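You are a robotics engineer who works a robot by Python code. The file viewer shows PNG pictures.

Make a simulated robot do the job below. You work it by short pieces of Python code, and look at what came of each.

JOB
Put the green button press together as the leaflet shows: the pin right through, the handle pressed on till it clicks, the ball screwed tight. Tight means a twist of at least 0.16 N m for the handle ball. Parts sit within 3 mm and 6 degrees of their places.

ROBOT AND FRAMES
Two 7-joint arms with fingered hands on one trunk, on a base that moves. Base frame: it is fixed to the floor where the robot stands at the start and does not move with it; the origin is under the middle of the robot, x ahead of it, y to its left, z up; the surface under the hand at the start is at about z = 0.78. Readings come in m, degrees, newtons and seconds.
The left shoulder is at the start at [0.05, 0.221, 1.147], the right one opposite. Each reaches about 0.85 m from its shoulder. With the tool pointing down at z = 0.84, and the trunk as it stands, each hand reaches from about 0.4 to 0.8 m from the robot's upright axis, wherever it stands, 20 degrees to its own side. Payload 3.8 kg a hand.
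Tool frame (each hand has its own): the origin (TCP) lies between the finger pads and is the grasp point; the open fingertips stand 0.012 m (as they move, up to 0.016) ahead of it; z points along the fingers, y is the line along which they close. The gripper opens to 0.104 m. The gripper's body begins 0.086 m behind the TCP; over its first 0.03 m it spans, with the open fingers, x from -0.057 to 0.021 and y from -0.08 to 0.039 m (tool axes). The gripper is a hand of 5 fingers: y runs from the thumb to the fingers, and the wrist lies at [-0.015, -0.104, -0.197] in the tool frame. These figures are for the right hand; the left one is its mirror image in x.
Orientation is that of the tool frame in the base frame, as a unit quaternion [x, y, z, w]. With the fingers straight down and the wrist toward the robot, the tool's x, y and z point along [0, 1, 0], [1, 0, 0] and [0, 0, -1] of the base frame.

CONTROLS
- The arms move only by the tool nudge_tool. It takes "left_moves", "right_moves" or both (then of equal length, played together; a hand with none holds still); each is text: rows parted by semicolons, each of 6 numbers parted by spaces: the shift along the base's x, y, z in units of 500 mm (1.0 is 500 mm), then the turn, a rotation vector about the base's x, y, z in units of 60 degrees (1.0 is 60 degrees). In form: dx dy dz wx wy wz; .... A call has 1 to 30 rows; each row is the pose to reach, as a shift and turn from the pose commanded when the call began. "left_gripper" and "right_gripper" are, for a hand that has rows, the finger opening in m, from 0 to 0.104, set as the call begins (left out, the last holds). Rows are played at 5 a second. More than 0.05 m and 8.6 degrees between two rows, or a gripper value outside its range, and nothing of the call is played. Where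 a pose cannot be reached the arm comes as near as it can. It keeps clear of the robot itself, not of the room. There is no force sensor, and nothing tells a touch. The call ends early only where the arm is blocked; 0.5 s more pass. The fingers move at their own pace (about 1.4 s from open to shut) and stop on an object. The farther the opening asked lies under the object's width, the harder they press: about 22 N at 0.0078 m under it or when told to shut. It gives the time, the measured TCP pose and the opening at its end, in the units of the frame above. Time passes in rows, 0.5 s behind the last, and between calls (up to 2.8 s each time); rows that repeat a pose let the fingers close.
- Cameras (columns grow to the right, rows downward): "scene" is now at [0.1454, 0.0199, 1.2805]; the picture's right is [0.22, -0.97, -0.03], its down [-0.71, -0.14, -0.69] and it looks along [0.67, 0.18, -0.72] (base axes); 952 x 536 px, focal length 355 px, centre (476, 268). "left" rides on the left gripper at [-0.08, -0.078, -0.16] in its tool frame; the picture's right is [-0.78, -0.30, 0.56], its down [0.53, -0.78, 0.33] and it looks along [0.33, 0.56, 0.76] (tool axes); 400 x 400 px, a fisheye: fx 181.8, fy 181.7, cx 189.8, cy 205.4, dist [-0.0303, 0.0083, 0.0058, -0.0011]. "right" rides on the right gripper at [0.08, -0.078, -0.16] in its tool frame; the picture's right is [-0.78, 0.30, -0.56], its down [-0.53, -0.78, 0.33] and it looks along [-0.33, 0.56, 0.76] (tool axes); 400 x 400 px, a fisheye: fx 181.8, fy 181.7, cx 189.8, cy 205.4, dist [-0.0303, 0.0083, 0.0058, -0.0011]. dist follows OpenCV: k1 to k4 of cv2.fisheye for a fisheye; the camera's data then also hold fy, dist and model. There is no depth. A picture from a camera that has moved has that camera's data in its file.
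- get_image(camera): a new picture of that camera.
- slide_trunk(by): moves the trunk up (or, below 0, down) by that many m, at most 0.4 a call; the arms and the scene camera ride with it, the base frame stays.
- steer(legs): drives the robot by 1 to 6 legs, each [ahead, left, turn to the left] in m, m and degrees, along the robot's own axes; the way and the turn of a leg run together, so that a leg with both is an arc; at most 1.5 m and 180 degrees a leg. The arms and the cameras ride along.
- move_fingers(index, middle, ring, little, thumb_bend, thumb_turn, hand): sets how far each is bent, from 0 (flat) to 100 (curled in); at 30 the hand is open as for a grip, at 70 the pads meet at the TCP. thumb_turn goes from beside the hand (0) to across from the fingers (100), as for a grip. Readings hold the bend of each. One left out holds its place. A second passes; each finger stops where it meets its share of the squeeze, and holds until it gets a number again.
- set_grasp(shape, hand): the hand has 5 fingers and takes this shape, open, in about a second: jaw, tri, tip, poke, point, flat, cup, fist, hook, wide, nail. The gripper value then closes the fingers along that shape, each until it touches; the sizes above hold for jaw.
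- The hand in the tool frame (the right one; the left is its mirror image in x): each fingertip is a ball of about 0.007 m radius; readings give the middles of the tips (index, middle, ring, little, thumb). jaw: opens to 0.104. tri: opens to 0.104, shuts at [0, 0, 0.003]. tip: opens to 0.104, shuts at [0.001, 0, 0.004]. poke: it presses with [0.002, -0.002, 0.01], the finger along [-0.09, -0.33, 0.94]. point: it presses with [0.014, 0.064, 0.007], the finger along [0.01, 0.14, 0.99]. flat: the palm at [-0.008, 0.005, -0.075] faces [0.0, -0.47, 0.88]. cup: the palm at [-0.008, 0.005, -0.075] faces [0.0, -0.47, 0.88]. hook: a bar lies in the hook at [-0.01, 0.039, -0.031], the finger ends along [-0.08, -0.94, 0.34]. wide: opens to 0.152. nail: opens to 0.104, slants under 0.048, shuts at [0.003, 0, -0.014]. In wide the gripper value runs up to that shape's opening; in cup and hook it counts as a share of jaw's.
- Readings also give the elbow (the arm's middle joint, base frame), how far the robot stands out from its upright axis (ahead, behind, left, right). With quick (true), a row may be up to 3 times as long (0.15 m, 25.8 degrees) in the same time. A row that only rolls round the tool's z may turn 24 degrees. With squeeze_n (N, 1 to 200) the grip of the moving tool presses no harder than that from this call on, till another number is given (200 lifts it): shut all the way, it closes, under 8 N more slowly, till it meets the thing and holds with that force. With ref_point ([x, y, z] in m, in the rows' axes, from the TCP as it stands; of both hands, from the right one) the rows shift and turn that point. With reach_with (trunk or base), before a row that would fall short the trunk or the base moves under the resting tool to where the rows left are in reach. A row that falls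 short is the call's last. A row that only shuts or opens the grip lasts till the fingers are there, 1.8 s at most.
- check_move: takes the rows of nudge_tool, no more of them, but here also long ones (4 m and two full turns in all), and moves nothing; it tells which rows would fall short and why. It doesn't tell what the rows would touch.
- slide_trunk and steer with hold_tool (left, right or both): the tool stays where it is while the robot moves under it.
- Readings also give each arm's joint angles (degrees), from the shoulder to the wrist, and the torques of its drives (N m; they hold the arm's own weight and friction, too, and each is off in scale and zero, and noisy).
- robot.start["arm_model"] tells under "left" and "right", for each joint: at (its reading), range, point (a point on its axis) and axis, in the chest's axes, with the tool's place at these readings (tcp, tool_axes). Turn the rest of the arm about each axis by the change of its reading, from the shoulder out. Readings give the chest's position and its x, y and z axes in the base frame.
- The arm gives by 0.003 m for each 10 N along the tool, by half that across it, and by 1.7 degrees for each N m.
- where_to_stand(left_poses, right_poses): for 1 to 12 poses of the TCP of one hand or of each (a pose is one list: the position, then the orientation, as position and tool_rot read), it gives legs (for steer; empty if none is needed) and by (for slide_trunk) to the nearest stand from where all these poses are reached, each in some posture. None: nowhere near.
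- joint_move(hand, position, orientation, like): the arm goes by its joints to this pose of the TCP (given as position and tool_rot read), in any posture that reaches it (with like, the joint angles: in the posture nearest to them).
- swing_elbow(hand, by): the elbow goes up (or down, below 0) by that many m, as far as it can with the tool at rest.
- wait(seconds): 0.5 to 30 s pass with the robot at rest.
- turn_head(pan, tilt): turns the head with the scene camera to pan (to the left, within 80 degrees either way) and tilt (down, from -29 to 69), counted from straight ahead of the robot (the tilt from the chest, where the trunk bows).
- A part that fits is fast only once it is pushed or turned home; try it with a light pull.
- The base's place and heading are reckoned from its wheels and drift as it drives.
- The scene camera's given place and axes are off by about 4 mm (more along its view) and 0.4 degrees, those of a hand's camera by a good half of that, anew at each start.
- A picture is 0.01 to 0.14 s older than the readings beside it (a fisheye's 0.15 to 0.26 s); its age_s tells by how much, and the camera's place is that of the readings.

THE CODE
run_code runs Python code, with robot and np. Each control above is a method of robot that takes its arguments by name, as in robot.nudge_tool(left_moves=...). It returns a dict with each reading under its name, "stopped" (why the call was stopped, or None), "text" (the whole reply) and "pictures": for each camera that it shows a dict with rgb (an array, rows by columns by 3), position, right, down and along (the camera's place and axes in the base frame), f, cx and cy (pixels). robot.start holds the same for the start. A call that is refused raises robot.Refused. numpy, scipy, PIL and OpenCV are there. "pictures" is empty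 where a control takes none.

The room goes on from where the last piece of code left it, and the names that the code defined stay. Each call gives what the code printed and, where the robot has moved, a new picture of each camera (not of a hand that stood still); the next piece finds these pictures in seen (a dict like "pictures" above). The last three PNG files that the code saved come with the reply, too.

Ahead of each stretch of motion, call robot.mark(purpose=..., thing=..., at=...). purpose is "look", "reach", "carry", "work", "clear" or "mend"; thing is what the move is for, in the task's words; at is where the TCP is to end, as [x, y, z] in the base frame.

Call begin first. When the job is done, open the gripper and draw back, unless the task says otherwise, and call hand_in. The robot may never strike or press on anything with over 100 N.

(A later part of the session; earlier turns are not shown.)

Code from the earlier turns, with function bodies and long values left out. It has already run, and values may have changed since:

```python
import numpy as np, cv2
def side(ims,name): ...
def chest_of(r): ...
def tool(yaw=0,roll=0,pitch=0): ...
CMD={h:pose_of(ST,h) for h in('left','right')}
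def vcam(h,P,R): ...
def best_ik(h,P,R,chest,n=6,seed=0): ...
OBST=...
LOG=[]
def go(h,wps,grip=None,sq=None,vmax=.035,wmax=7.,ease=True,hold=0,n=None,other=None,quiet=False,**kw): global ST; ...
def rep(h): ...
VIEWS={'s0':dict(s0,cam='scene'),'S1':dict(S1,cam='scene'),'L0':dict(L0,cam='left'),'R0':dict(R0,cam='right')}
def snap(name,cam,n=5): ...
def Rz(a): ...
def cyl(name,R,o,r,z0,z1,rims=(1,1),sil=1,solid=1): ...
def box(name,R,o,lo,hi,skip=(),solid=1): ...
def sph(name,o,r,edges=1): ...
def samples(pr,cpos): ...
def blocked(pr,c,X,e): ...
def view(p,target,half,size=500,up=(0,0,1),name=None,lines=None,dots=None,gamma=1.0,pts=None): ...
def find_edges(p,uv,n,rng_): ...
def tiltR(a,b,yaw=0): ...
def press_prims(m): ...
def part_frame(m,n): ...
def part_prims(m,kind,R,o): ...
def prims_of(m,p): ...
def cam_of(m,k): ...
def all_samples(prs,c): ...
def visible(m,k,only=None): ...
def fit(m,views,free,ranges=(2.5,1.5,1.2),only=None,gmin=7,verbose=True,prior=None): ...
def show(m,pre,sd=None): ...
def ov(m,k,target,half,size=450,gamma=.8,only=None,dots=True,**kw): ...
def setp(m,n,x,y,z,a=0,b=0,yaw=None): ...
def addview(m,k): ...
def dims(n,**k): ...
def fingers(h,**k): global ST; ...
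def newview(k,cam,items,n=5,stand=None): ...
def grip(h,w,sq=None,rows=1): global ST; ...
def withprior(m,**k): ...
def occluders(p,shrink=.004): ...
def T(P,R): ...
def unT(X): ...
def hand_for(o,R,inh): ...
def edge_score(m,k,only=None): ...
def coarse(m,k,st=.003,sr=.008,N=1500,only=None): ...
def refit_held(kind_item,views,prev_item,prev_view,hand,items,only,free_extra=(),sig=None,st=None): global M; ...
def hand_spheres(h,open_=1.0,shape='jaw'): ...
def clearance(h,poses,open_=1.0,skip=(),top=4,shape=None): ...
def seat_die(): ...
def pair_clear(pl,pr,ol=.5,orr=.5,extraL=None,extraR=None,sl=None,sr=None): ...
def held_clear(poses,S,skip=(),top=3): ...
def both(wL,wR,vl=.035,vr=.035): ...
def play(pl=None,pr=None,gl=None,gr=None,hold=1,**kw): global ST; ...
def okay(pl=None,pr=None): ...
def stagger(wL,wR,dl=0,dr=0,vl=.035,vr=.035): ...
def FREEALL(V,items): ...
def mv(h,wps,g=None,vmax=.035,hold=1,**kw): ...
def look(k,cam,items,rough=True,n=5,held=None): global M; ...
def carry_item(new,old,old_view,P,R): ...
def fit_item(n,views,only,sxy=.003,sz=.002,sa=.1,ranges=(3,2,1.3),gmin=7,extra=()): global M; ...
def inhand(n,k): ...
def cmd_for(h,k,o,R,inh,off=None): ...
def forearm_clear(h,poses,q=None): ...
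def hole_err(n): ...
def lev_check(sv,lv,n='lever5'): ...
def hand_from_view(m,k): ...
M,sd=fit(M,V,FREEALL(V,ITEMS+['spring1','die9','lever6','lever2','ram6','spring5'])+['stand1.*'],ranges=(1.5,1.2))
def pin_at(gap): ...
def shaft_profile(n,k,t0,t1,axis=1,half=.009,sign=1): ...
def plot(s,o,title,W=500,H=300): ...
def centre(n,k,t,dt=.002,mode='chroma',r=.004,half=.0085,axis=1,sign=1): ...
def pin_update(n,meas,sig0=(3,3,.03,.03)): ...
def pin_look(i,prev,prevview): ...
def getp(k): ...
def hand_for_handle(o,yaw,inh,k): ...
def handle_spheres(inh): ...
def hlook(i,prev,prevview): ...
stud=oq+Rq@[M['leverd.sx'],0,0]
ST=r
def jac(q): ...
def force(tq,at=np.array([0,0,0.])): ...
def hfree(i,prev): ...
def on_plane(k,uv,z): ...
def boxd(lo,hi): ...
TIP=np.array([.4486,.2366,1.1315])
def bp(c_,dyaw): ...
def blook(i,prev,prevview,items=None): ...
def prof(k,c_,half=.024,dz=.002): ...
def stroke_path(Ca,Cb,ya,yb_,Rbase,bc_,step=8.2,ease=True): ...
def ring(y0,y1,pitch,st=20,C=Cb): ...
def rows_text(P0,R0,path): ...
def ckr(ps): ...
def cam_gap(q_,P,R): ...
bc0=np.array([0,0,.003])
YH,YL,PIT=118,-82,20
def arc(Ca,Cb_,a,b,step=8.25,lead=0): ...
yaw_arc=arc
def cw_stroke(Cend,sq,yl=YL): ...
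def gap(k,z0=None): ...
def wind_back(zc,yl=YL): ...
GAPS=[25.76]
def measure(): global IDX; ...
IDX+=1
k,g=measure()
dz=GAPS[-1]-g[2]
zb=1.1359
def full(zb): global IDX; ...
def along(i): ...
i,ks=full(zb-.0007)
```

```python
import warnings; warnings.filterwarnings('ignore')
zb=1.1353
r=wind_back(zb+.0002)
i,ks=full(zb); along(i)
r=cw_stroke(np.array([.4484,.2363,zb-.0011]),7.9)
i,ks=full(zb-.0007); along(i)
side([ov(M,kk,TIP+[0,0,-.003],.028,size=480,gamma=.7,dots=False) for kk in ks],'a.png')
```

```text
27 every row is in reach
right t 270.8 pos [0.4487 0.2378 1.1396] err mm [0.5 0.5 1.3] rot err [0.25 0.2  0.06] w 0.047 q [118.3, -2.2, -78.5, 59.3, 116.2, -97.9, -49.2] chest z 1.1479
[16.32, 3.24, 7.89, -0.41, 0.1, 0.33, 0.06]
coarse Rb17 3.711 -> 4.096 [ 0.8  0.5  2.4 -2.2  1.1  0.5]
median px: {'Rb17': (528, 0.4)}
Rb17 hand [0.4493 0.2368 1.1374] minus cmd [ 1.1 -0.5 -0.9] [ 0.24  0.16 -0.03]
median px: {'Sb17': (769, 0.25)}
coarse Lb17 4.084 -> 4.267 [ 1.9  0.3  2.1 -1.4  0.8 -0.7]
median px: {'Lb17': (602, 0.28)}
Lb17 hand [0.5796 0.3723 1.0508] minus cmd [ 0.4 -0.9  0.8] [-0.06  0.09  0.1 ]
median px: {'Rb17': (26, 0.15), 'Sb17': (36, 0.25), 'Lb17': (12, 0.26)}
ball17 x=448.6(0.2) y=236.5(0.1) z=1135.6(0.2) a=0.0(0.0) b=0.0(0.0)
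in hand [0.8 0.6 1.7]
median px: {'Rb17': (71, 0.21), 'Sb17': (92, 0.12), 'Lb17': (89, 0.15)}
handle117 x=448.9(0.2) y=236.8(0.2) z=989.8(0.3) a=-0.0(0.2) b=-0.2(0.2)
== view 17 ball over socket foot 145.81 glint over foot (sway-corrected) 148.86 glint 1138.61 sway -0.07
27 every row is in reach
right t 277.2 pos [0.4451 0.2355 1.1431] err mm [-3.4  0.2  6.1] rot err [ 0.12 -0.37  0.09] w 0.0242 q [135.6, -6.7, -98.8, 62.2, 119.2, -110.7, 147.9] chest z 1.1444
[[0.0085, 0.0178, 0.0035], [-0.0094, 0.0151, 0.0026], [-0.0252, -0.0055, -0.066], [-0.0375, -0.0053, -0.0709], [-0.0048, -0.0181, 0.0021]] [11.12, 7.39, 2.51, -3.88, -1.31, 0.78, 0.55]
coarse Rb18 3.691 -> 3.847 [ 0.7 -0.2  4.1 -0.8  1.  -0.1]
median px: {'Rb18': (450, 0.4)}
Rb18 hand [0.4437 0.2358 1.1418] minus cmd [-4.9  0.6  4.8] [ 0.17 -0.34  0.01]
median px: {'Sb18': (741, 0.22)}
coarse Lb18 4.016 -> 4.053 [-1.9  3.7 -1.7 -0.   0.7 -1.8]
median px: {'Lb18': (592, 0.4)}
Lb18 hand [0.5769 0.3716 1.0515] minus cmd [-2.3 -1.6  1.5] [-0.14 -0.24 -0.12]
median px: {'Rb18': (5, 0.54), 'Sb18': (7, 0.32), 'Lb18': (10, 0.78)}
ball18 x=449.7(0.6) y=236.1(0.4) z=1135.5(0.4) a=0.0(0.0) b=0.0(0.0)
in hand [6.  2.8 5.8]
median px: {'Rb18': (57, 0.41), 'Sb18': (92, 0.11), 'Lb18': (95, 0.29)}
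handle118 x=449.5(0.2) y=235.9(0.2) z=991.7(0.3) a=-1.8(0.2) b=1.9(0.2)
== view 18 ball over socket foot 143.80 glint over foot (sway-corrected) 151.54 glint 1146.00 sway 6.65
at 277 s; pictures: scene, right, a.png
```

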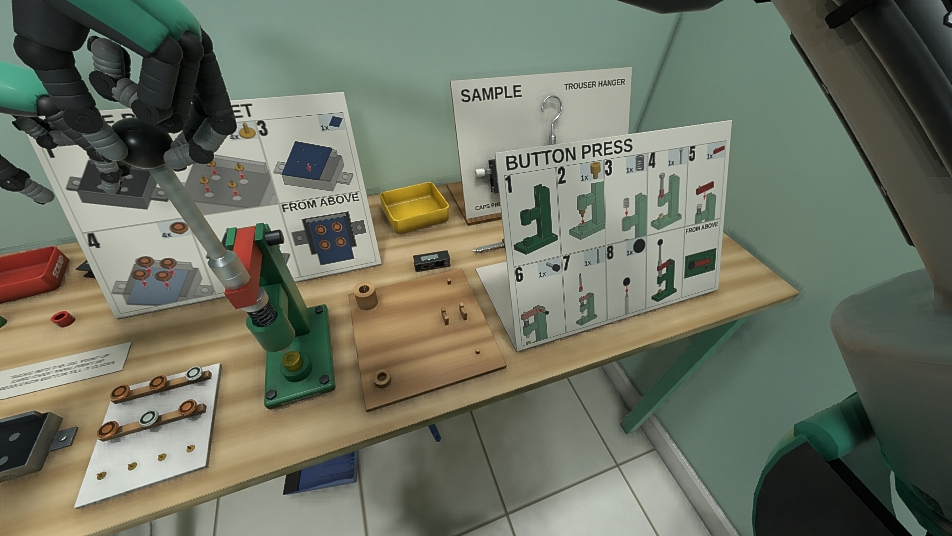

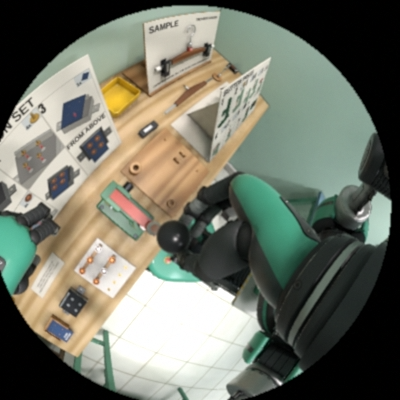

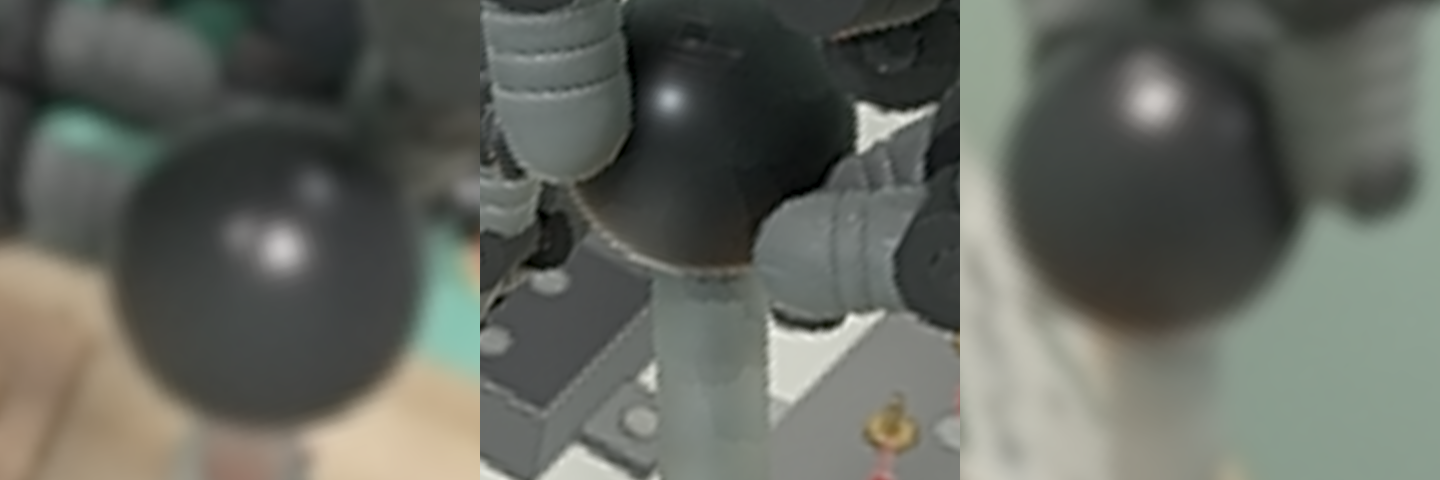

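```python
c=chest_of(ST); q=np.radians(ST['right_joint angles']); J=jac(q); print(J.round(3))
ends=[l for l in LOG[-20:] if abs(l['right_joint angles'][6]-147.7)<1.5]
TQ=np.array([l['right_joint torques'] for l in ends]); ER=np.array([l['right_position'] for l in ends]); print(TQ)
sg=np.array([.6,.8,.4,.3,.05,.05,.04])
Ptcp=np.array(ST['right_position'])
def wrench(tq,b_,at):
    Jp=J[:3]+np.cross(J[3:].T,at).T; G=np.c_[Jp.T,J[3:].T]
    W=np.r_[G/sg[:,None],np.diag([0,0,0,1/.05,1/.05,0])]; y=np.r_[(np.array(tq)-b_)/sg,np.zeros(6)]
    return np.linalg.lstsq(W,y,rcond=None)[0].round(2),np.sqrt(np.diag(np.linalg.inv(W.T@W))).round(2)
b_=TQ[:-1].mean(0); print('baseline',b_.round(2))
for t in TQ[:-1]: print(wrench(t,b_,np.array([0,0,-.003]))[0])
M['ball18.x']=.4548;M['ball18.y']=.2405;M['ball18.z']=1.138
fit_item('ball18',['Rb18','Sb18','Lb18'],('ball',),sxy=.004,sz=.004,sa=1e-4,gmin=4,ranges=(4,3,2,1.3))
b18=np.array([M['ball18.'+c_] for c_ in'xyz']); Ph=hand_from_view(M,'Rb18')[0]
print('now',wrench(TQ[-1],b_,b18-Ph),(inhand('ball18','Rb18')[:3,3]*1000).round(1))
side([ov(M,k,stud+[.02,0,.07],.1,size=480) for k in('Rb18','Sb18','Lb18')],'a.png')
side([ov(M,k,stud+[.0,0,.005],.03,size=480) for k in('Sb17','Sb18','Lb18')],'b.png')
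```

```text
[[-0.003  0.261 -0.196 -0.231 -0.201  0.089  0.037]
 [-0.    -0.316  0.234  0.025  0.084  0.204 -0.009]
 [ 0.394  0.198  0.213 -0.186 -0.03  -0.017  0.005]
 [ 0.     0.604  0.791 -0.611  0.369  0.909  0.049]
 [-1.     0.001  0.117  0.151  0.923 -0.383 -0.288]
 [-0.    -0.797  0.6    0.777  0.111  0.162 -0.956]]
[[14.43  7.46  5.22 -3.56 -0.44 -0.05  0.08]
 [13.18  8.75  4.93 -3.87 -0.68 -0.05  0.11]
 [15.01  9.52  6.5  -3.27 -0.43 -0.18 -0.01]
 [13.25  8.31  4.67 -3.7  -0.77  0.05  0.32]
 [12.56  7.06  4.75 -3.78 -0.62 -0.08  0.24]
 [13.64  7.41  5.64 -3.5  -0.38 -0.11  0.05]
 [11.12  7.39  2.51 -3.88 -1.31  0.78  0.55]]
baseline [13.68  8.09  5.28 -3.61 -0.55 -0.07  0.13]
[-0.47  0.31  0.43 -0.   -0.    0.03]
[ 0.7  -0.3  -0.46  0.01  0.01  0.04]
[-1.06  0.03  2.89 -0.   -0.01  0.13]
[ 1.19  0.06 -1.35 -0.   -0.   -0.16]
[ 0.45 -0.26 -1.78 -0.    0.01 -0.11]
[-0.81  0.16  0.26 -0.   -0.    0.05]
median px: {'Rb18': (26, 0.15), 'Sb18': (9, 0.38), 'Lb18': (24, 0.18)}
ball18 x=454.9(0.2) y=242.6(0.2) z=1138.2(0.3) a=0.0(0.0) b=0.0(0.0)
now (array([ 5.6 ,  1.65, -7.15,  0.  ,  0.  , -0.28]), array([0.33, 0.32, 0.92, 0.05, 0.05, 0.05])) [12.  -3.6  5.3]
at 277 s; pictures: a.png, b.png
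```

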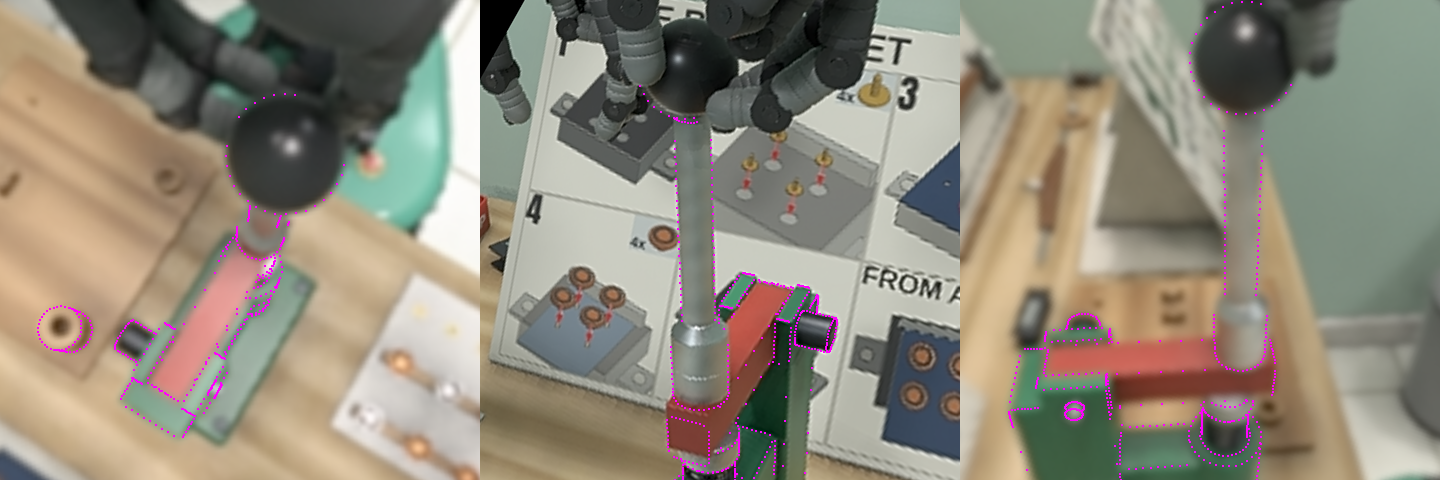

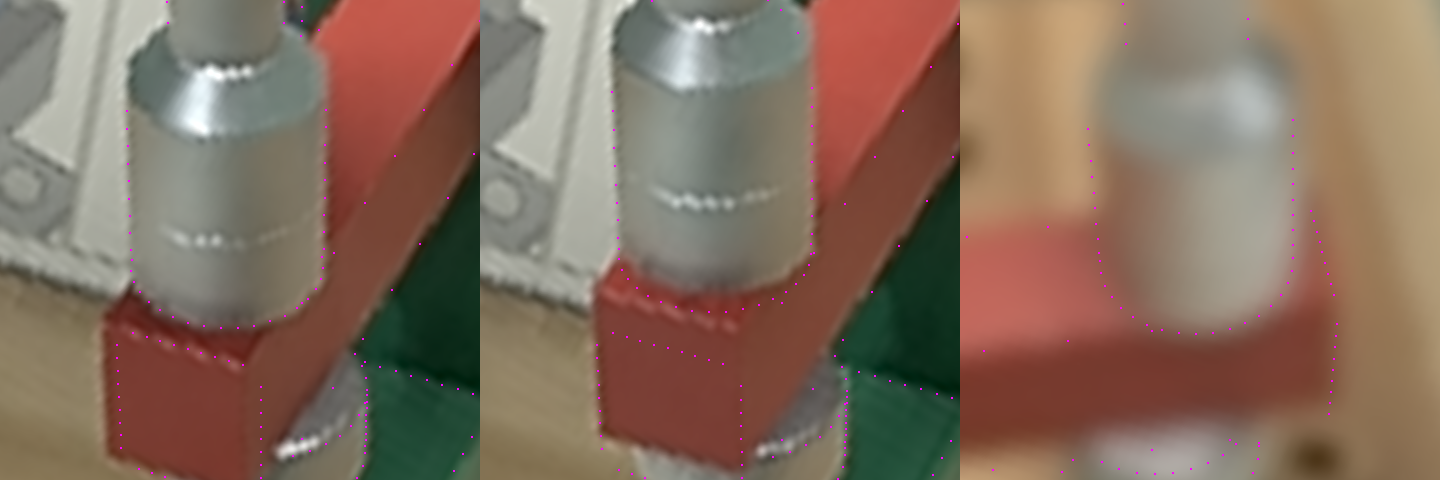

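```python
P0,R0=CMD['right']; TQ18=TQ[-1].copy()
dlt=np.array([-.006,-.0078,-.003])
robot.mark(purpose='work',thing='ball (let the lever down)',at=list(map(float,P0+dlt)))
r=play(pr=[(P0+dlt*f,R0) for f in(.15,.4,.65,.87,1)],hold=1)
TQ19=np.array(r['right_joint torques']); print(TQ19,r['right_fingertips'])
i,ks=full(1.135); along(i)
side([ov(M,k,stud+[.02,0,.07],.1,size=480) for k in ks],'a.png')
side([ov(M,k,stud+[.0,0,.005],.03,size=480) for k in ks[1:]],'b.png')
```

```text
right t 278.6 pos [0.4383 0.228  1.1395] err mm [-4.2  0.5  5.5] rot err [ 0.23 -0.34 -0.03] w 0.0249 q [135.7, -4.3, -98.4, 66.4, 119.6, -110.0, 149.8] chest z 1.1444
[10.79  9.12  2.49 -3.28 -1.36  0.32  0.44] [[0.0075, 0.0159, 0.0022], [-0.0094, 0.0151, 0.0026], [-0.0252, -0.0055, -0.066], [-0.0375, -0.0053, -0.0709], [-0.0031, -0.0186, 0.0023]]
coarse Rb19 3.72 -> 4.127 [-1.1 -2.2  2.1 -3.7 -0.   0.6]
median px: {'Rb19': (463, 0.41)}
Rb19 hand [0.4383 0.2288 1.1402] minus cmd [-4.2  1.3  6.2] [ 0.2  -0.44 -0.12]
median px: {'Sb19': (766, 0.27)}
coarse Lb19 4.017 -> 4.081 [-0.6  4.1 -1.6 -0.3  0.4 -2.4]
median px: {'Lb19': (611, 0.4)}
Lb19 hand [0.5768 0.3726 1.0525] minus cmd [-2.4 -0.6  2.5] [-0.16 -0.28 -0.1 ]
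median px: {'Rb19': (30, 0.21), 'Sb19': (8, 0.44), 'Lb19': (23, 0.22)}
ball19 x=451.6(0.2) y=236.6(0.2) z=1136.5(0.3) a=0.0(0.0) b=0.0(0.0)
in hand [14.2 -4.3  5.6]
median px: {'Rb19': (58, 0.3), 'Sb19': (98, 0.14), 'Lb19': (85, 0.16)}
handle119 x=449.0(0.2) y=236.5(0.2) z=990.9(0.3) a=0.3(0.1) b=0.8(0.2)
== view 19 ball over socket foot 145.61 glint over foot (sway-corrected) 150.06 glint 1141.76 sway 1.83
at 279 s; pictures: scene, right, a.png, b.png
```

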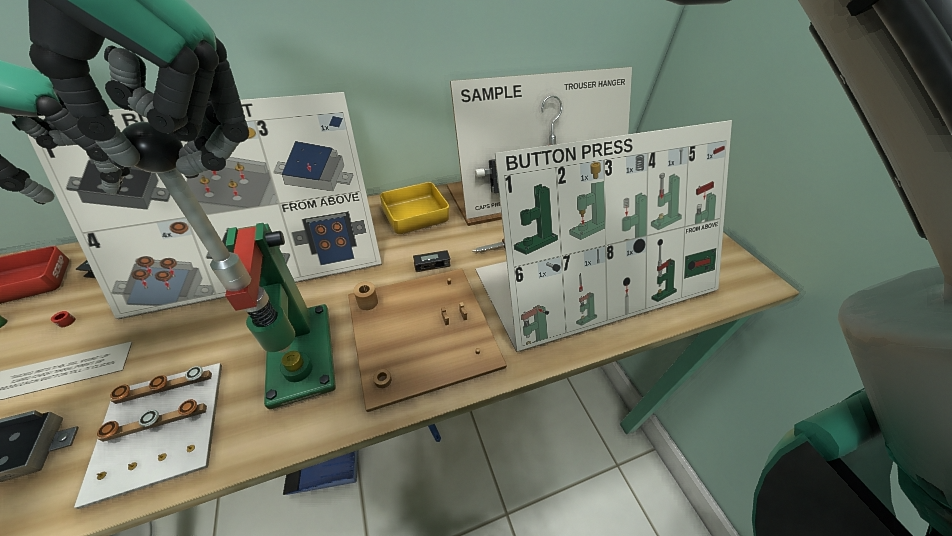

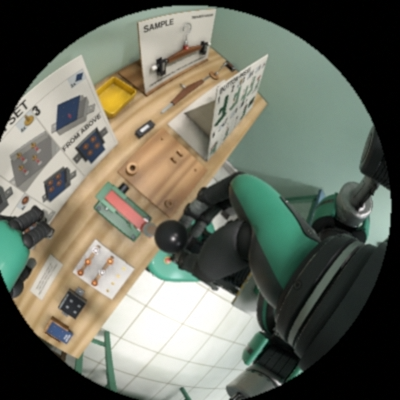

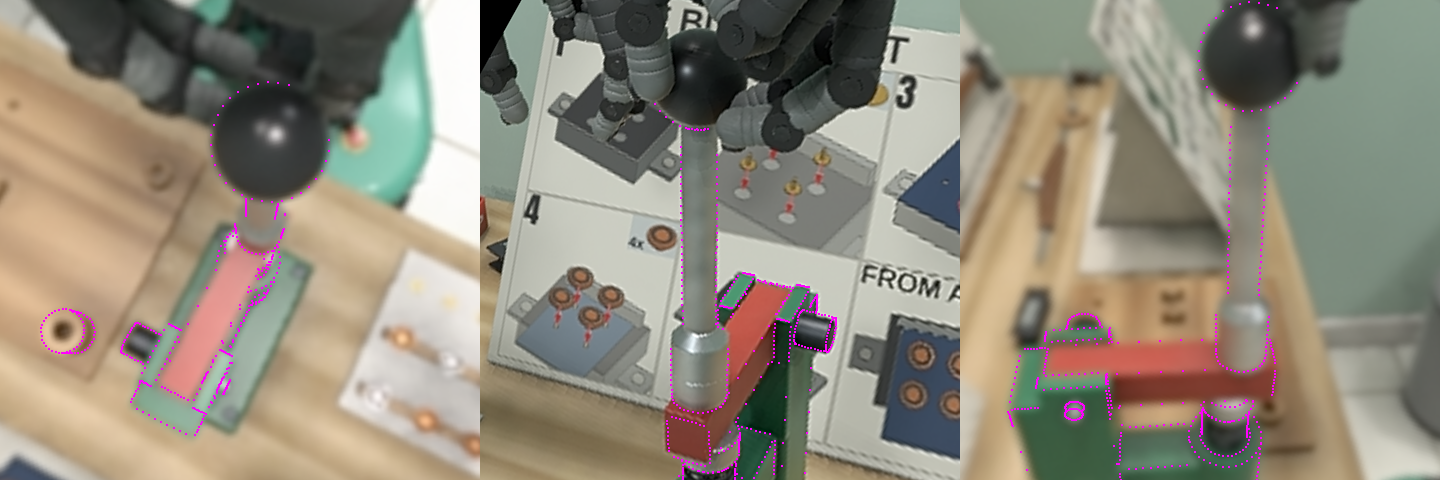

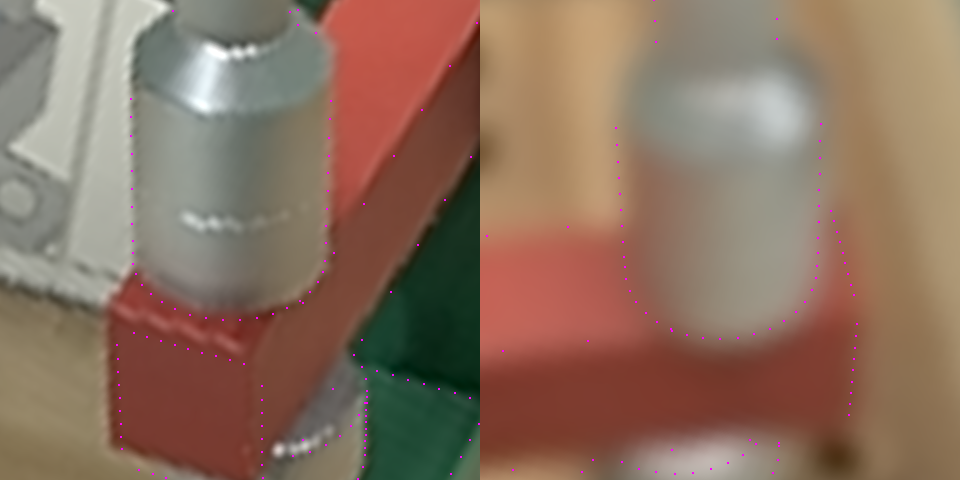

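```python
P0,R0=CMD['right']
Pc=np.array([.4484,.2360,1.1352])-R0@bc0
robot.mark(purpose='clear',thing='ball',at=list(map(float,Pc)))
r=play(pr=[(P0+(Pc-P0)*f,R0) for f in(.35,.75,1)],gr=.056,hold=2)
TQ20=np.array(r['right_joint torques']); print(TQ20,r['right_fingertips'])
c=chest_of(ST); J=jac(np.radians(ST['right_joint angles']))
print('twist at the stroke end',wrench(TQ18,TQ20,b18-hand_from_view(M,'Rb18')[0]))
b19=np.array([M['ball19.'+c_] for c_ in'xyz']); print('after letting down',wrench(TQ19,TQ20,b19-hand_from_view(M,'Rb19')[0])[0])
print('earlier strokes',[wrench(t,TQ20,np.array([0,0,-.003]))[0][5] for t in TQ[:-1]])
i,ks=full(1.135); along(i)
side([ov(M,k,stud+[.02,0,.07],.1,size=480) for k in ks],'a.png')
side([ov(M,k,stud+[.02,0,.0],.05,size=480) for k in ks],'b.png')
```

```text
right t 280.1 pos [0.4503 0.2362 1.1387] err mm [1.8 1.2 0.7] rot err [ 0.01 -0.36 -0.02] w 0.0558 q [135.1, -6.9, -98.7, 61.8, 118.7, -110.8, 147.8] chest z 1.1456
[13.93  7.31  6.36 -2.52 -0.23 -0.25 -0.11] [[0.0089, 0.035, 0.0046], [-0.0088, 0.0345, 0.0037], [-0.0246, -0.007, -0.0572], [-0.0368, -0.0068, -0.0642], [0.0002, -0.0368, 0.0038]]
twist at the stroke end (array([ 7.46,  1.77, -7.6 ,  0.01,  0.03, -0.47]), array([0.33, 0.32, 0.92, 0.05, 0.05, 0.05]))
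after letting down [ 6.94 -0.29 -7.88  0.02  0.02 -0.32]
earlier strokes [np.float64(-0.17), np.float64(-0.16), np.float64(-0.07), np.float64(-0.36), np.float64(-0.31), np.float64(-0.15)]
coarse Rb20 3.184 -> 3.633 [-3.  -0.7  2.9  0.5 -2.2  1. ]
median px: {'Rb20': (453, 0.46)}
Rb20 hand [0.4501 0.2349 1.1381] minus cmd [ 1.6 -0.1  0.1] [-0.05 -0.24 -0.09]
median px: {'Sb20': (747, 0.21)}
coarse Lb20 3.728 -> 4.128 [ 2.6  0.3  3.1 -2.4  0.8 -0.6]
median px: {'Lb20': (619, 0.33)}
Lb20 hand [0.58   0.3724 1.0518] minus cmd [ 0.8 -0.8  1.8] [-0.09  0.08  0.07]
median px: {'Rb20': (25, 0.15), 'Sb20': (24, 0.22), 'Lb20': (22, 0.29)}
ball20 x=448.7(0.2) y=237.4(0.1) z=1135.3(0.2) a=0.0(0.0) b=0.0(0.0)
in hand [-1.  -1.5  3.5]
median px: {'Rb20': (70, 0.42), 'Sb20': (97, 0.1), 'Lb20': (95, 0.16)}
handle120 x=448.9(0.2) y=237.5(0.2) z=989.6(0.2) a=-0.1(0.1) b=-0.2(0.2)
== view 20 ball over socket foot 145.68 glint over foot (sway-corrected) 148.63 glint 1138.33 sway 0.14
at 280 s; pictures: scene, right, a.png, b.png
```

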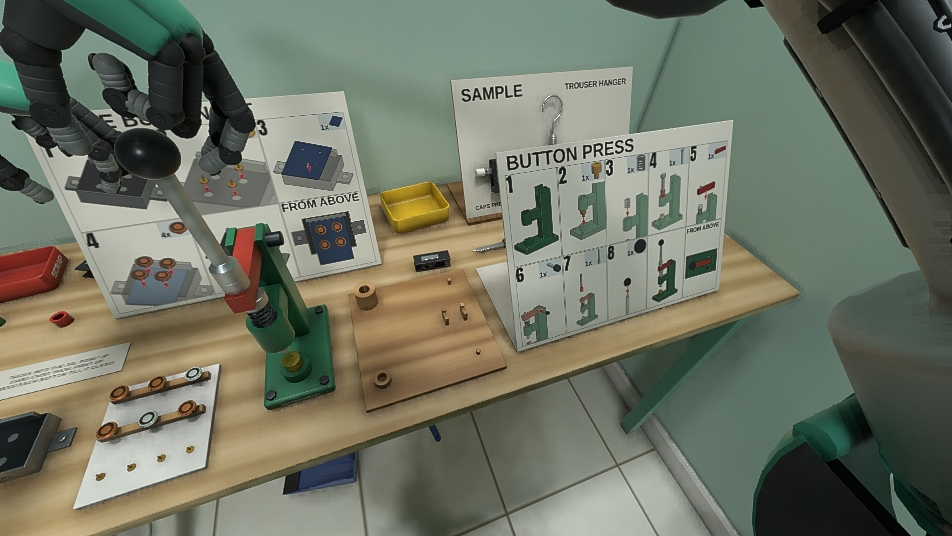

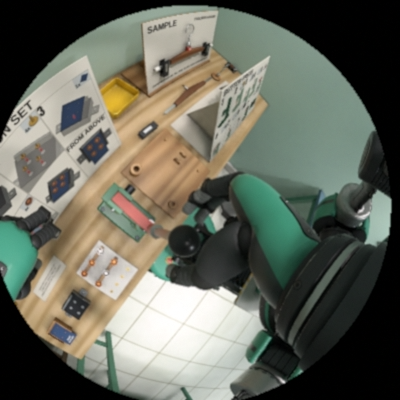

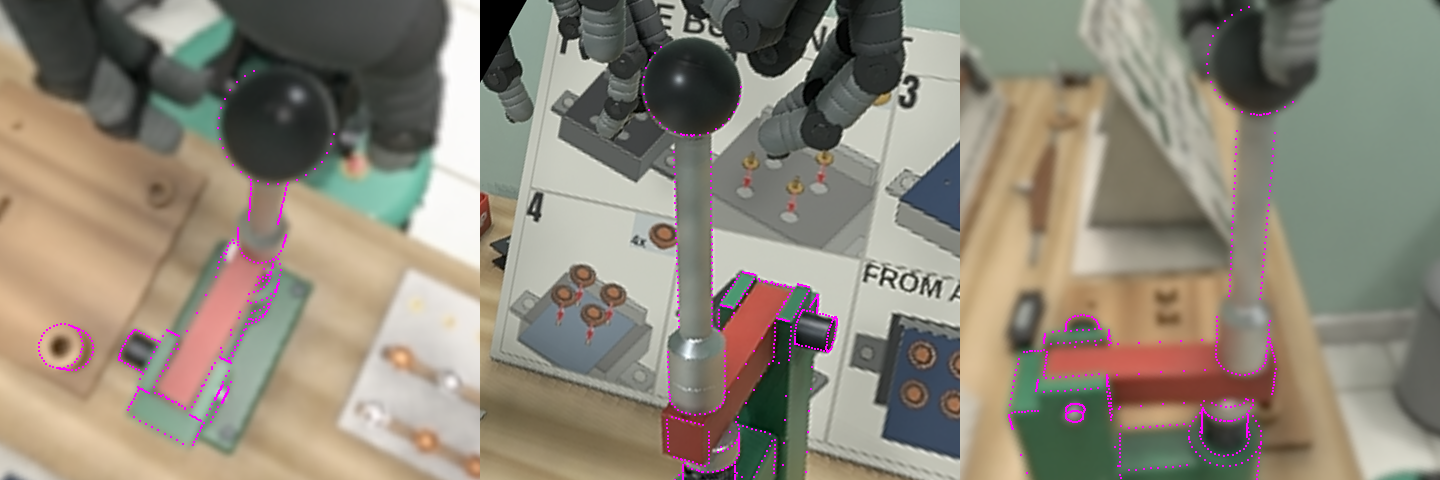

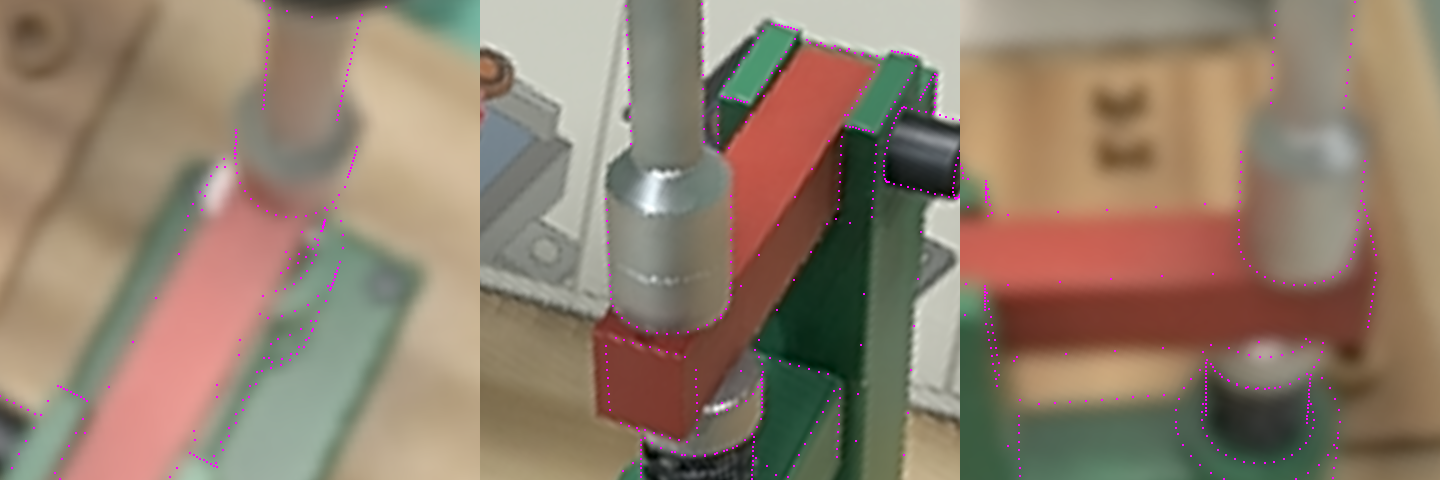

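```python
P0,R0=CMD['right']
Cc=np.array([.4484,.2370,1.1345])
path=yaw_arc(P0+R0@bc0,Cc,(YL,0,PIT),(-2,0,0))
t=ckr(path); print(len(path),t[:200]); assert t.startswith('every')
robot.mark(purpose='reach',thing='ball',at=list(map(float,path[-1][0])))
r=play(pr=path,gr=.048,hold=1)
TQF=np.array(r['right_joint torques']); print(TQF,r['right_fingertips'])
BALL=np.array([.4487,.2374,1.1353])
i,ks=full(1.1353); along(i)
side([ov(M,k,TIP,.045,size=480,gamma=.7) for k in ks],'a.png')
```

```text
12 every row is in reach
right t 283.0 pos [0.4487 0.2376 1.1386] err mm [0.3 0.6 1.1] rot err [ 0.08 -0.24 -0.11] w 0.0481 q [135.7, 7.0, -93.1, 92.3, 89.8, -88.0, 87.0] chest z 1.1461
[13.25  6.55  8.04 -3.42 -0.71  0.06 -0.09] [[0.0087, 0.0313, 0.0028], [-0.0081, 0.0307, 0.0036], [-0.025, -0.0072, -0.0548], [-0.0368, -0.008, -0.0625], [0.0004, -0.0321, 0.0036]]
coarse Rb21 3.589 -> 3.893 [-2.8 -4.3 -0.   1.3  0.9  0.5]
median px: {'Rb21': (611, 0.35)}
Rb21 hand [0.4485 0.2375 1.1394] minus cmd [0.1 0.5 1.9] [ 0.01 -0.34 -0.12]
median px: {'Sb21': (750, 0.21)}
coarse Lb21 3.781 -> 4.055 [ 1.7  0.4  1.8 -2.1  0.5 -0.8]
median px: {'Lb21': (619, 0.35)}
Lb21 hand [0.5797 0.3723 1.0515] minus cmd [ 0.5 -0.9  1.5] [-0.1   0.1   0.06]
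median px: {'Rb21': (25, 0.33), 'Sb21': (21, 0.32), 'Lb21': (36, 0.11)}
ball21 x=448.4(0.2) y=237.5(0.2) z=1135.0(0.2) a=0.0(0.0) b=0.0(0.0)
in hand [ 0.  -0.2  4.4]
median px: {'Rb21': (77, 0.32), 'Sb21': (92, 0.15), 'Lb21': (86, 0.24)}
handle121 x=448.5(0.2) y=237.4(0.2) z=989.8(0.3) a=-0.1(0.1) b=-0.1(0.2)
== view 21 ball over socket foot 145.14 glint over foot (sway-corrected) 148.94 glint 1138.76 sway -0.07
at 283 s; pictures: scene, right, a.png
```

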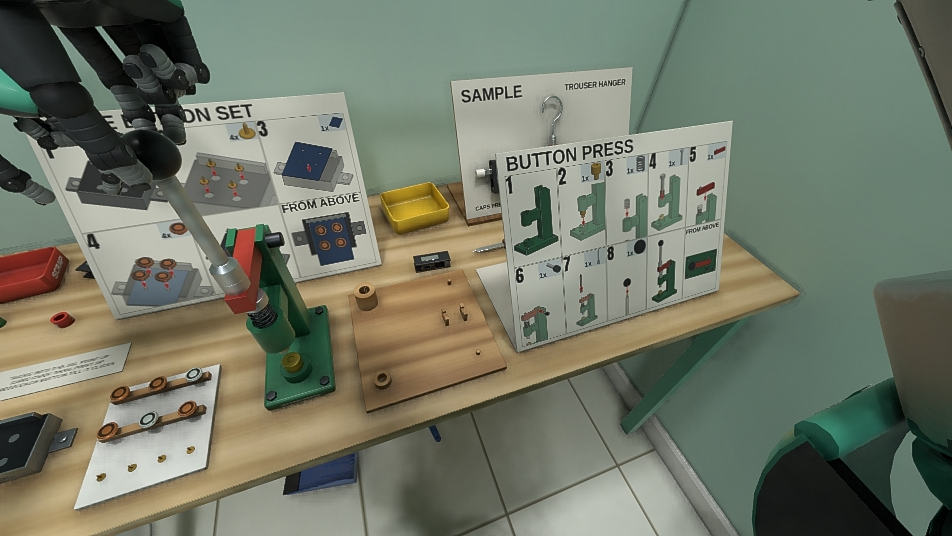

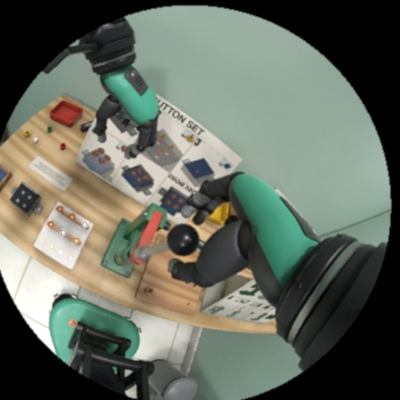

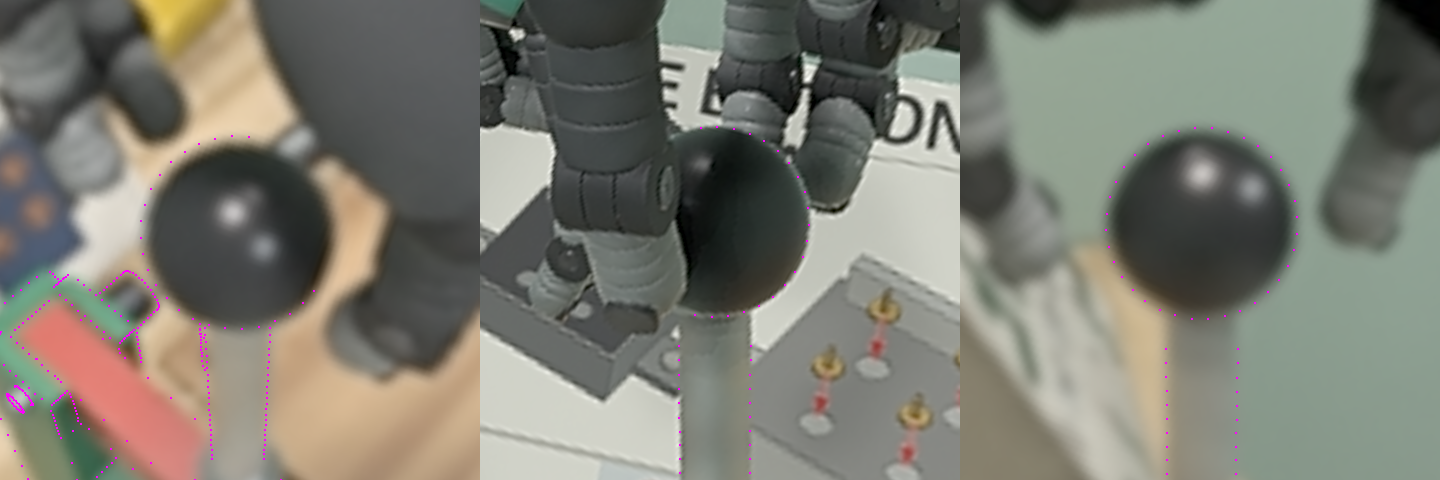

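```python
P0,R0=CMD['right']; C1=P0+R0@bc0+[0,0,-.0016]
def twist(ys,C=C1): return [(C-tool(y,0,0)@bc0,tool(y,0,0)) for y in ys]
path=twist([-2,-2,-2,-2,-4,-7.5,-11,-14.5,-18,-20])
robot.mark(purpose='work',thing='ball',at=list(map(float,path[-1][0])))
r=play(pr=path,gr=0.0,hold=1,squeeze_n=13)
TQT=np.array(r['right_joint torques']); print(TQT,r['right_fingertips'],r['right_gripper_width'])
c=chest_of(ST); J=jac(np.radians(ST['right_joint angles']))
i,ks=full(1.1353); along(i)
bT=np.array([M['ball%d.'%i+c_] for c_ in'xyz']); atT=bT-hand_from_view(M,ks[0])[0]
print('wrench vs free',wrench(TQT,TQF,atT))
side([ov(M,k,TIP,.045,size=480,gamma=.7) for k in ks],'a.png')
```

```text
right t 286.1 pos [0.4494 0.2367 1.1353] err mm [ 1.  -0.3 -0.6] rot err [-0.03 -0.16  0.3 ] w 0.0291 q [136.9, 0.6, -94.9, 85.9, 92.2, -97.0, 101.1] chest z 1.1461
[14.87  9.34  8.38 -3.93 -0.96 -0.42  0.17] [[0.0088, 0.0174, 0.0034], [-0.0091, 0.0195, 0.004], [-0.0259, -0.0052, -0.0648], [-0.0369, -0.006, -0.0714], [-0.0015, -0.0231, 0.0023]] 0.0291
coarse Rb22 3.882 -> 3.923 [-0.9  1.   1.2  0.6 -0.3  0.8]
median px: {'Rb22': (636, 0.32)}
Rb22 hand [0.4491 0.2371 1.1351] minus cmd [ 0.7  0.1 -0.8] [ 0.09 -0.11  0.15]
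median px: {'Sb22': (765, 0.22)}
coarse Lb22 3.806 -> 4.144 [ 2.1 -0.1  1.9 -2.4  0.6 -0.7]
median px: {'Lb22': (623, 0.3)}
Lb22 hand [0.5799 0.3726 1.0513] minus cmd [ 0.7 -0.6  1.3] [-0.1   0.11  0.06]
median px: {'Rb22': (17, 0.23), 'Sb22': (21, 0.42), 'Lb22': (23, 0.14)}
ball22 x=448.5(0.3) y=236.4(0.2) z=1135.3(0.2) a=0.0(0.0) b=0.0(0.0)
in hand [-0.9 -0.3 -0.2]
median px: {'Rb22': (81, 0.18), 'Sb22': (91, 0.14), 'Lb22': (89, 0.16)}
handle122 x=448.9(0.2) y=237.3(0.2) z=989.8(0.3) a=0.5(0.1) b=-0.3(0.2)
== view 22 ball over socket foot 145.48 glint over foot (sway-corrected) 148.75 glint 1138.25 sway -0.79
wrench vs free (array([-0.53, -1.16,  3.19,  0.01, -0.  , -0.34]), array([0.52, 0.35, 0.84, 0.05, 0.05, 0.05]))
at 286 s; pictures: scene, right, a.png
```

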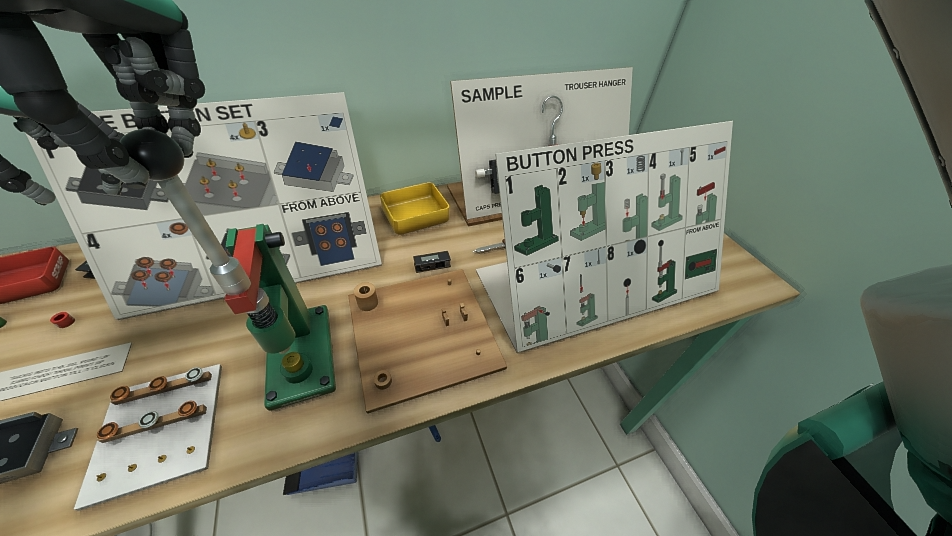

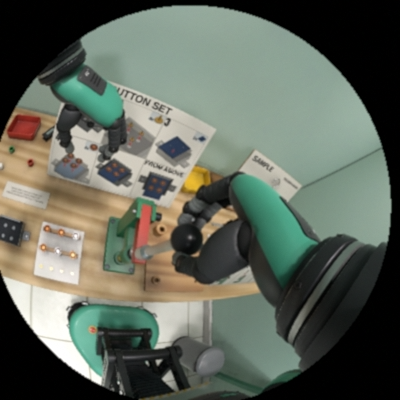

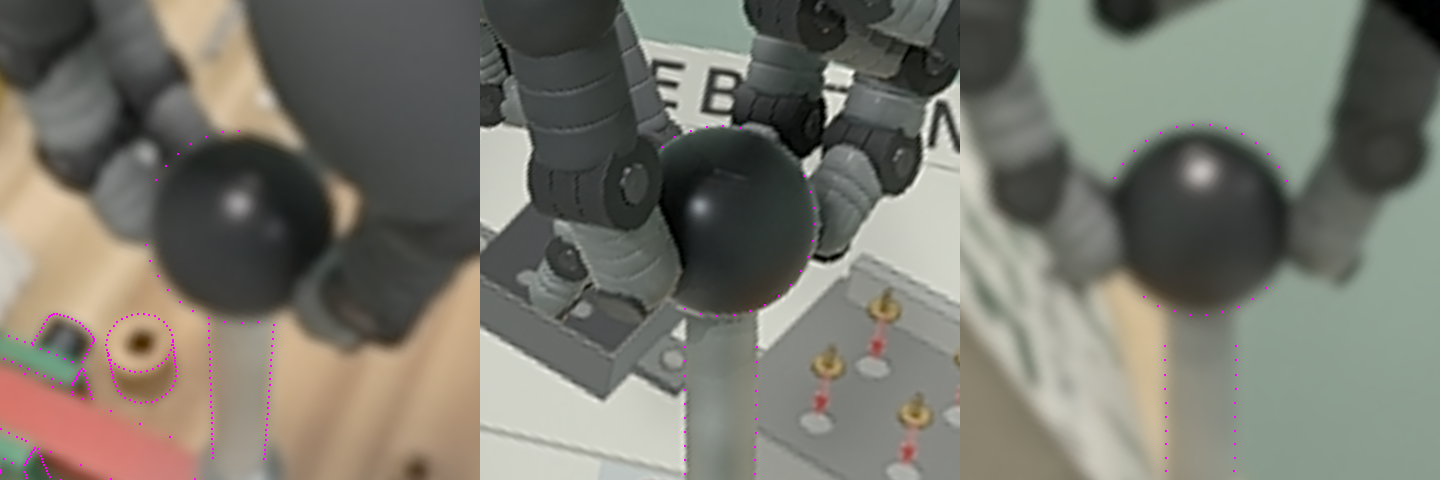

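```python
path=twist([-22,-25.5,-29,-31,-32])
r=play(pr=path,hold=1)
TQT2=np.array(r['right_joint torques']); print(TQT2,r['right_fingertips'],r['right_gripper_width'])
c=chest_of(ST); J=jac(np.radians(ST['right_joint angles']))
i,ks=full(1.1353); along(i)
bT2=np.array([M['ball%d.'%i+c_] for c_ in'xyz']); atT2=bT2-hand_from_view(M,ks[0])[0]
print('wrench vs free',wrench(TQT2,TQF,atT2)[0],'vs last',wrench(TQT2,TQT,atT2)[0],'vs end of stroke 1',wrench(TQT2,np.array([11.35,7.47,5.18,-3.38,-0.55,0.0,0.18]),atT2)[0])
side([ov(M,k,TIP,.045,size=480,gamma=.7) for k in ks],'a.png')
```

```text
right t 288.1 pos [0.4495 0.2369 1.1356] err mm [ 1.1 -0.1 -0.3] rot err [ 0.01 -0.26  0.57] w 0.0275 q [137.2, -3.9, -95.9, 80.0, 94.6, -103.1, 109.3] chest z 1.146
[15.86 10.61  9.08 -4.6  -1.08 -0.62  0.45] [[0.0086, 0.0188, 0.0031], [-0.0098, 0.0191, 0.0029], [-0.0257, -0.0042, -0.0645], [-0.0369, -0.006, -0.0714], [0.0003, -0.0229, 0.0041]] 0.0275
coarse Rb23 4.014 -> 4.024 [-1.2 -0.6  2.  -0.4  0.4  0.9]
median px: {'Rb23': (654, 0.34)}
Rb23 hand [0.4491 0.2371 1.1352] minus cmd [ 0.7  0.1 -0.7] [ 0.04 -0.3   0.4 ]
median px: {'Sb23': (744, 0.21)}
coarse Lb23 4.015 -> 4.162 [ 1.2  0.4  1.7 -1.6  0.6 -1.4]
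median px: {'Lb23': (635, 0.31)}
Lb23 hand [0.5798 0.3722 1.0513] minus cmd [ 0.6 -1.   1.3] [-0.    0.11  0.08]
median px: {'Rb23': (18, 0.32), 'Sb23': (17, 0.33), 'Lb23': (24, 0.12)}
ball23 x=449.1(0.2) y=237.5(0.2) z=1135.4(0.1) a=0.0(0.0) b=0.0(0.0)
in hand [ 0.3 -0.2 -0.1]
median px: {'Rb23': (83, 0.21), 'Sb23': (92, 0.12), 'Lb23': (89, 0.17)}
handle123 x=448.8(0.2) y=237.9(0.2) z=990.1(0.3) a=0.1(0.1) b=-0.1(0.2)
== view 23 ball over socket foot 145.25 glint over foot (sway-corrected) 148.54 glint 1138.81 sway 0.37
wrench vs free [-1.24 -0.61  6.05  0.02  0.01 -0.66] vs last [-0.71  0.37  2.79  0.01  0.01 -0.33] vs end of stroke 1 [-3.98  0.11 12.55  0.   -0.01 -0.31]
at 288 s; pictures: scene, right, a.png
```

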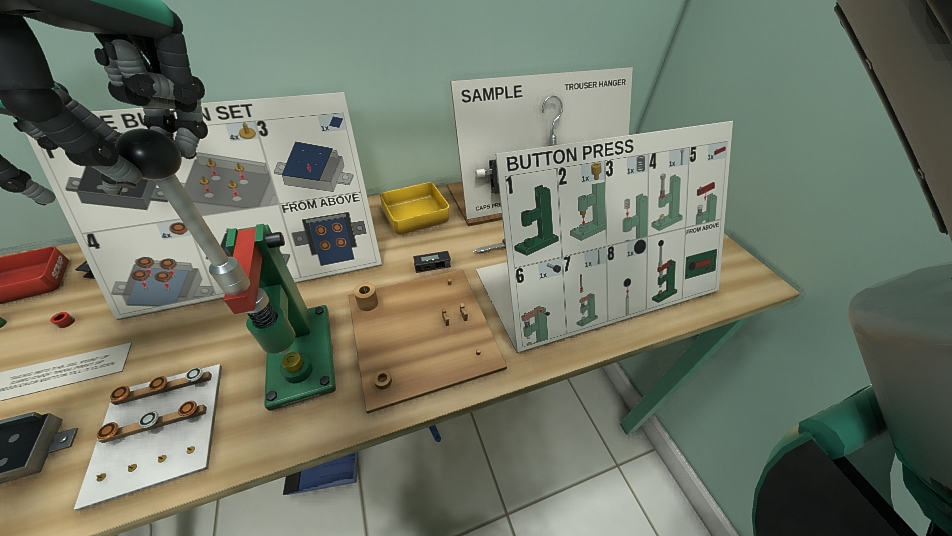

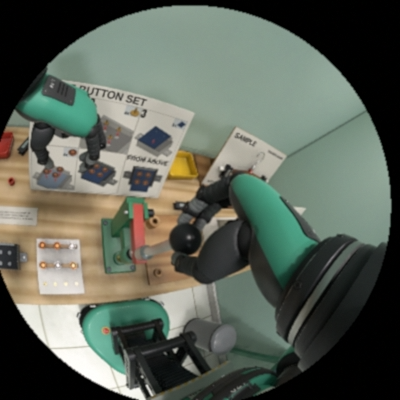

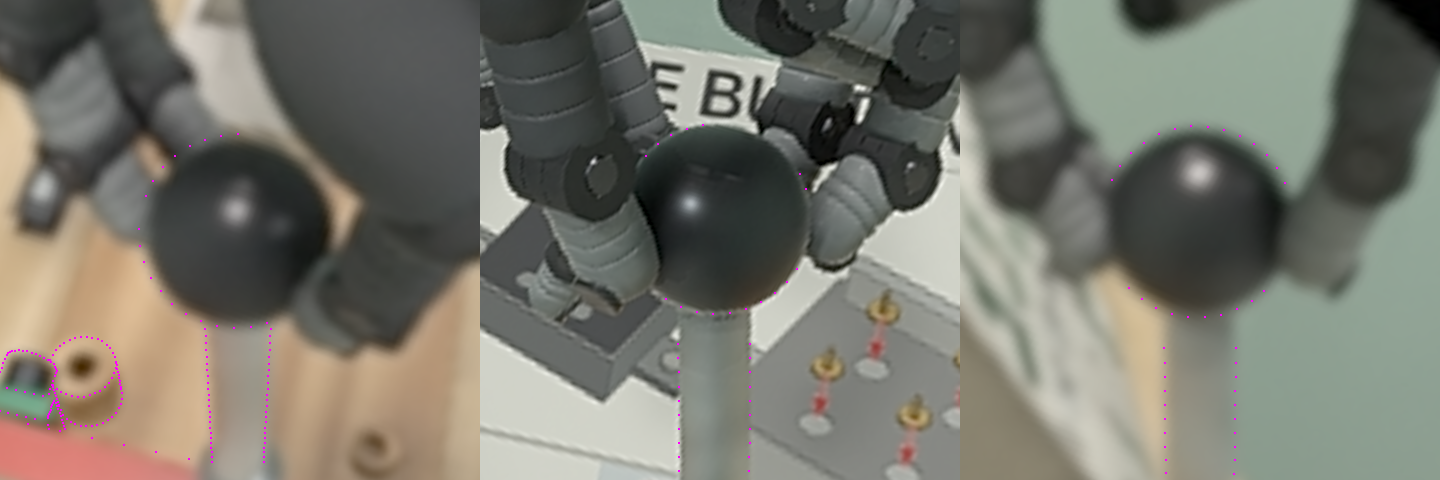

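```python
Rq,oq=part_frame(M,'handle123')
def cap(a,b,r_):
    a=np.array(a);b=np.array(b); return lambda W: np.linalg.norm(W-(a+np.clip((W-a)@(b-a)/((b-a)@(b-a)),0,1)[:,None]*(b-a)),axis=1)-r_
OBST['handle']=cap(oq+[0,0,.03],oq+[0,0,.13],.007)
OBST['socket']=lambda W,o_=oq.copy(): np.hypot(np.maximum(np.hypot(W[:,0]-o_[0],W[:,1]-o_[1])-.0121,0),np.maximum(np.maximum(o_[2]-W[:,2],W[:,2]-o_[2]-.03),0))
OBST['ball']=cap(oq+[0,0,.145],oq+[0,0,.1451],.0176)
tipm=np.array([0,.009,.004])   # between index and middle tips
cL=chest_of(ST)
for yaw in(-90,-75,-60):
    for pitch in(-40,-50,-60):
        R_=tool(yaw,0,pitch); P=np.array([.4485,.2545,.978])-R_@tipm
        q_,e,mg=best_ik('left',P,R_,cL,n=4)
        print(yaw,pitch,np.degrees(q_).round(),round(e,4),int(mg.min()),clearance('left',[(P,R_)],open_=.004/.104,shape='tri',skip=('lever',),top=4))
print(tool(-90,0,-50).round(2), ST['left_joint angles'])
```

```text
-90 -40 [ 30.  42. -10. 103. 118. -80. -62.] 0.0 34 [('socket', -5, 0), ('handle', 4, 0), ('spring', 7, 0), ('column', 27, 0)]
-90 -50 [ 26.  34.  -4.  99. 121. -83. -67.] 0.0 32 [('socket', -1, 0), ('spring', 7, 0), ('handle', 9, 0), ('column', 28, 0)]
-90 -60 [ 23.  27.   0.  96. 124. -85. -71.] 0.0 29 [('socket', 2, 0), ('spring', 7, 0), ('handle', 14, 0), ('column', 30, 0)]
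-75 -40 [ 17.  39.   1. 116. 106. -70. -52.] 0.0 28 [('socket', -7, 0), ('handle', 2, 0), ('spring', 8, 0), ('column', 35, 0)]
-75 -50 [ 13.  30.   6. 113. 110. -72. -60.] 0.0 30 [('socket', -2, 0), ('handle', 8, 0), ('spring', 8, 0), ('guide', 35, 0)]
-75 -60 [ 11.  22.   9. 110. 114. -75. -67.] 0.0 34 [('socket', 0, 0), ('spring', 8, 0), ('handle', 13, 0), ('guide', 32, 0)]
-60 -40 [  6.  38.   7. 128.  92. -58. -40.] 0.0 15 [('socket', -9, 0), ('handle', 0, 0), ('spring', 8, 0), ('guide', 38, 0)]
-60 -50 [  2.  26.  11. 126.  97. -60. -52.] 0.0 17 [('socket', -5, 0), ('handle', 6, 0), ('spring', 8, 0), ('guide', 35, 0)]
-60 -60 [ -0.  18.  13. 123. 105. -61. -64.] 0.0 21 [('socket', -2, 0), ('spring', 8, 0), ('handle', 11, 0), ('guide', 32, 0)]
[[ 1.    0.    0.  ]
 [ 0.   -0.64 -0.77]
 [ 0.    0.77 -0.64]] [115.7, 48.9, -99.3, 67.3, 131.7, -79.9, -62.5]
at 288 s; pictures: none, as the robot has not moved
```

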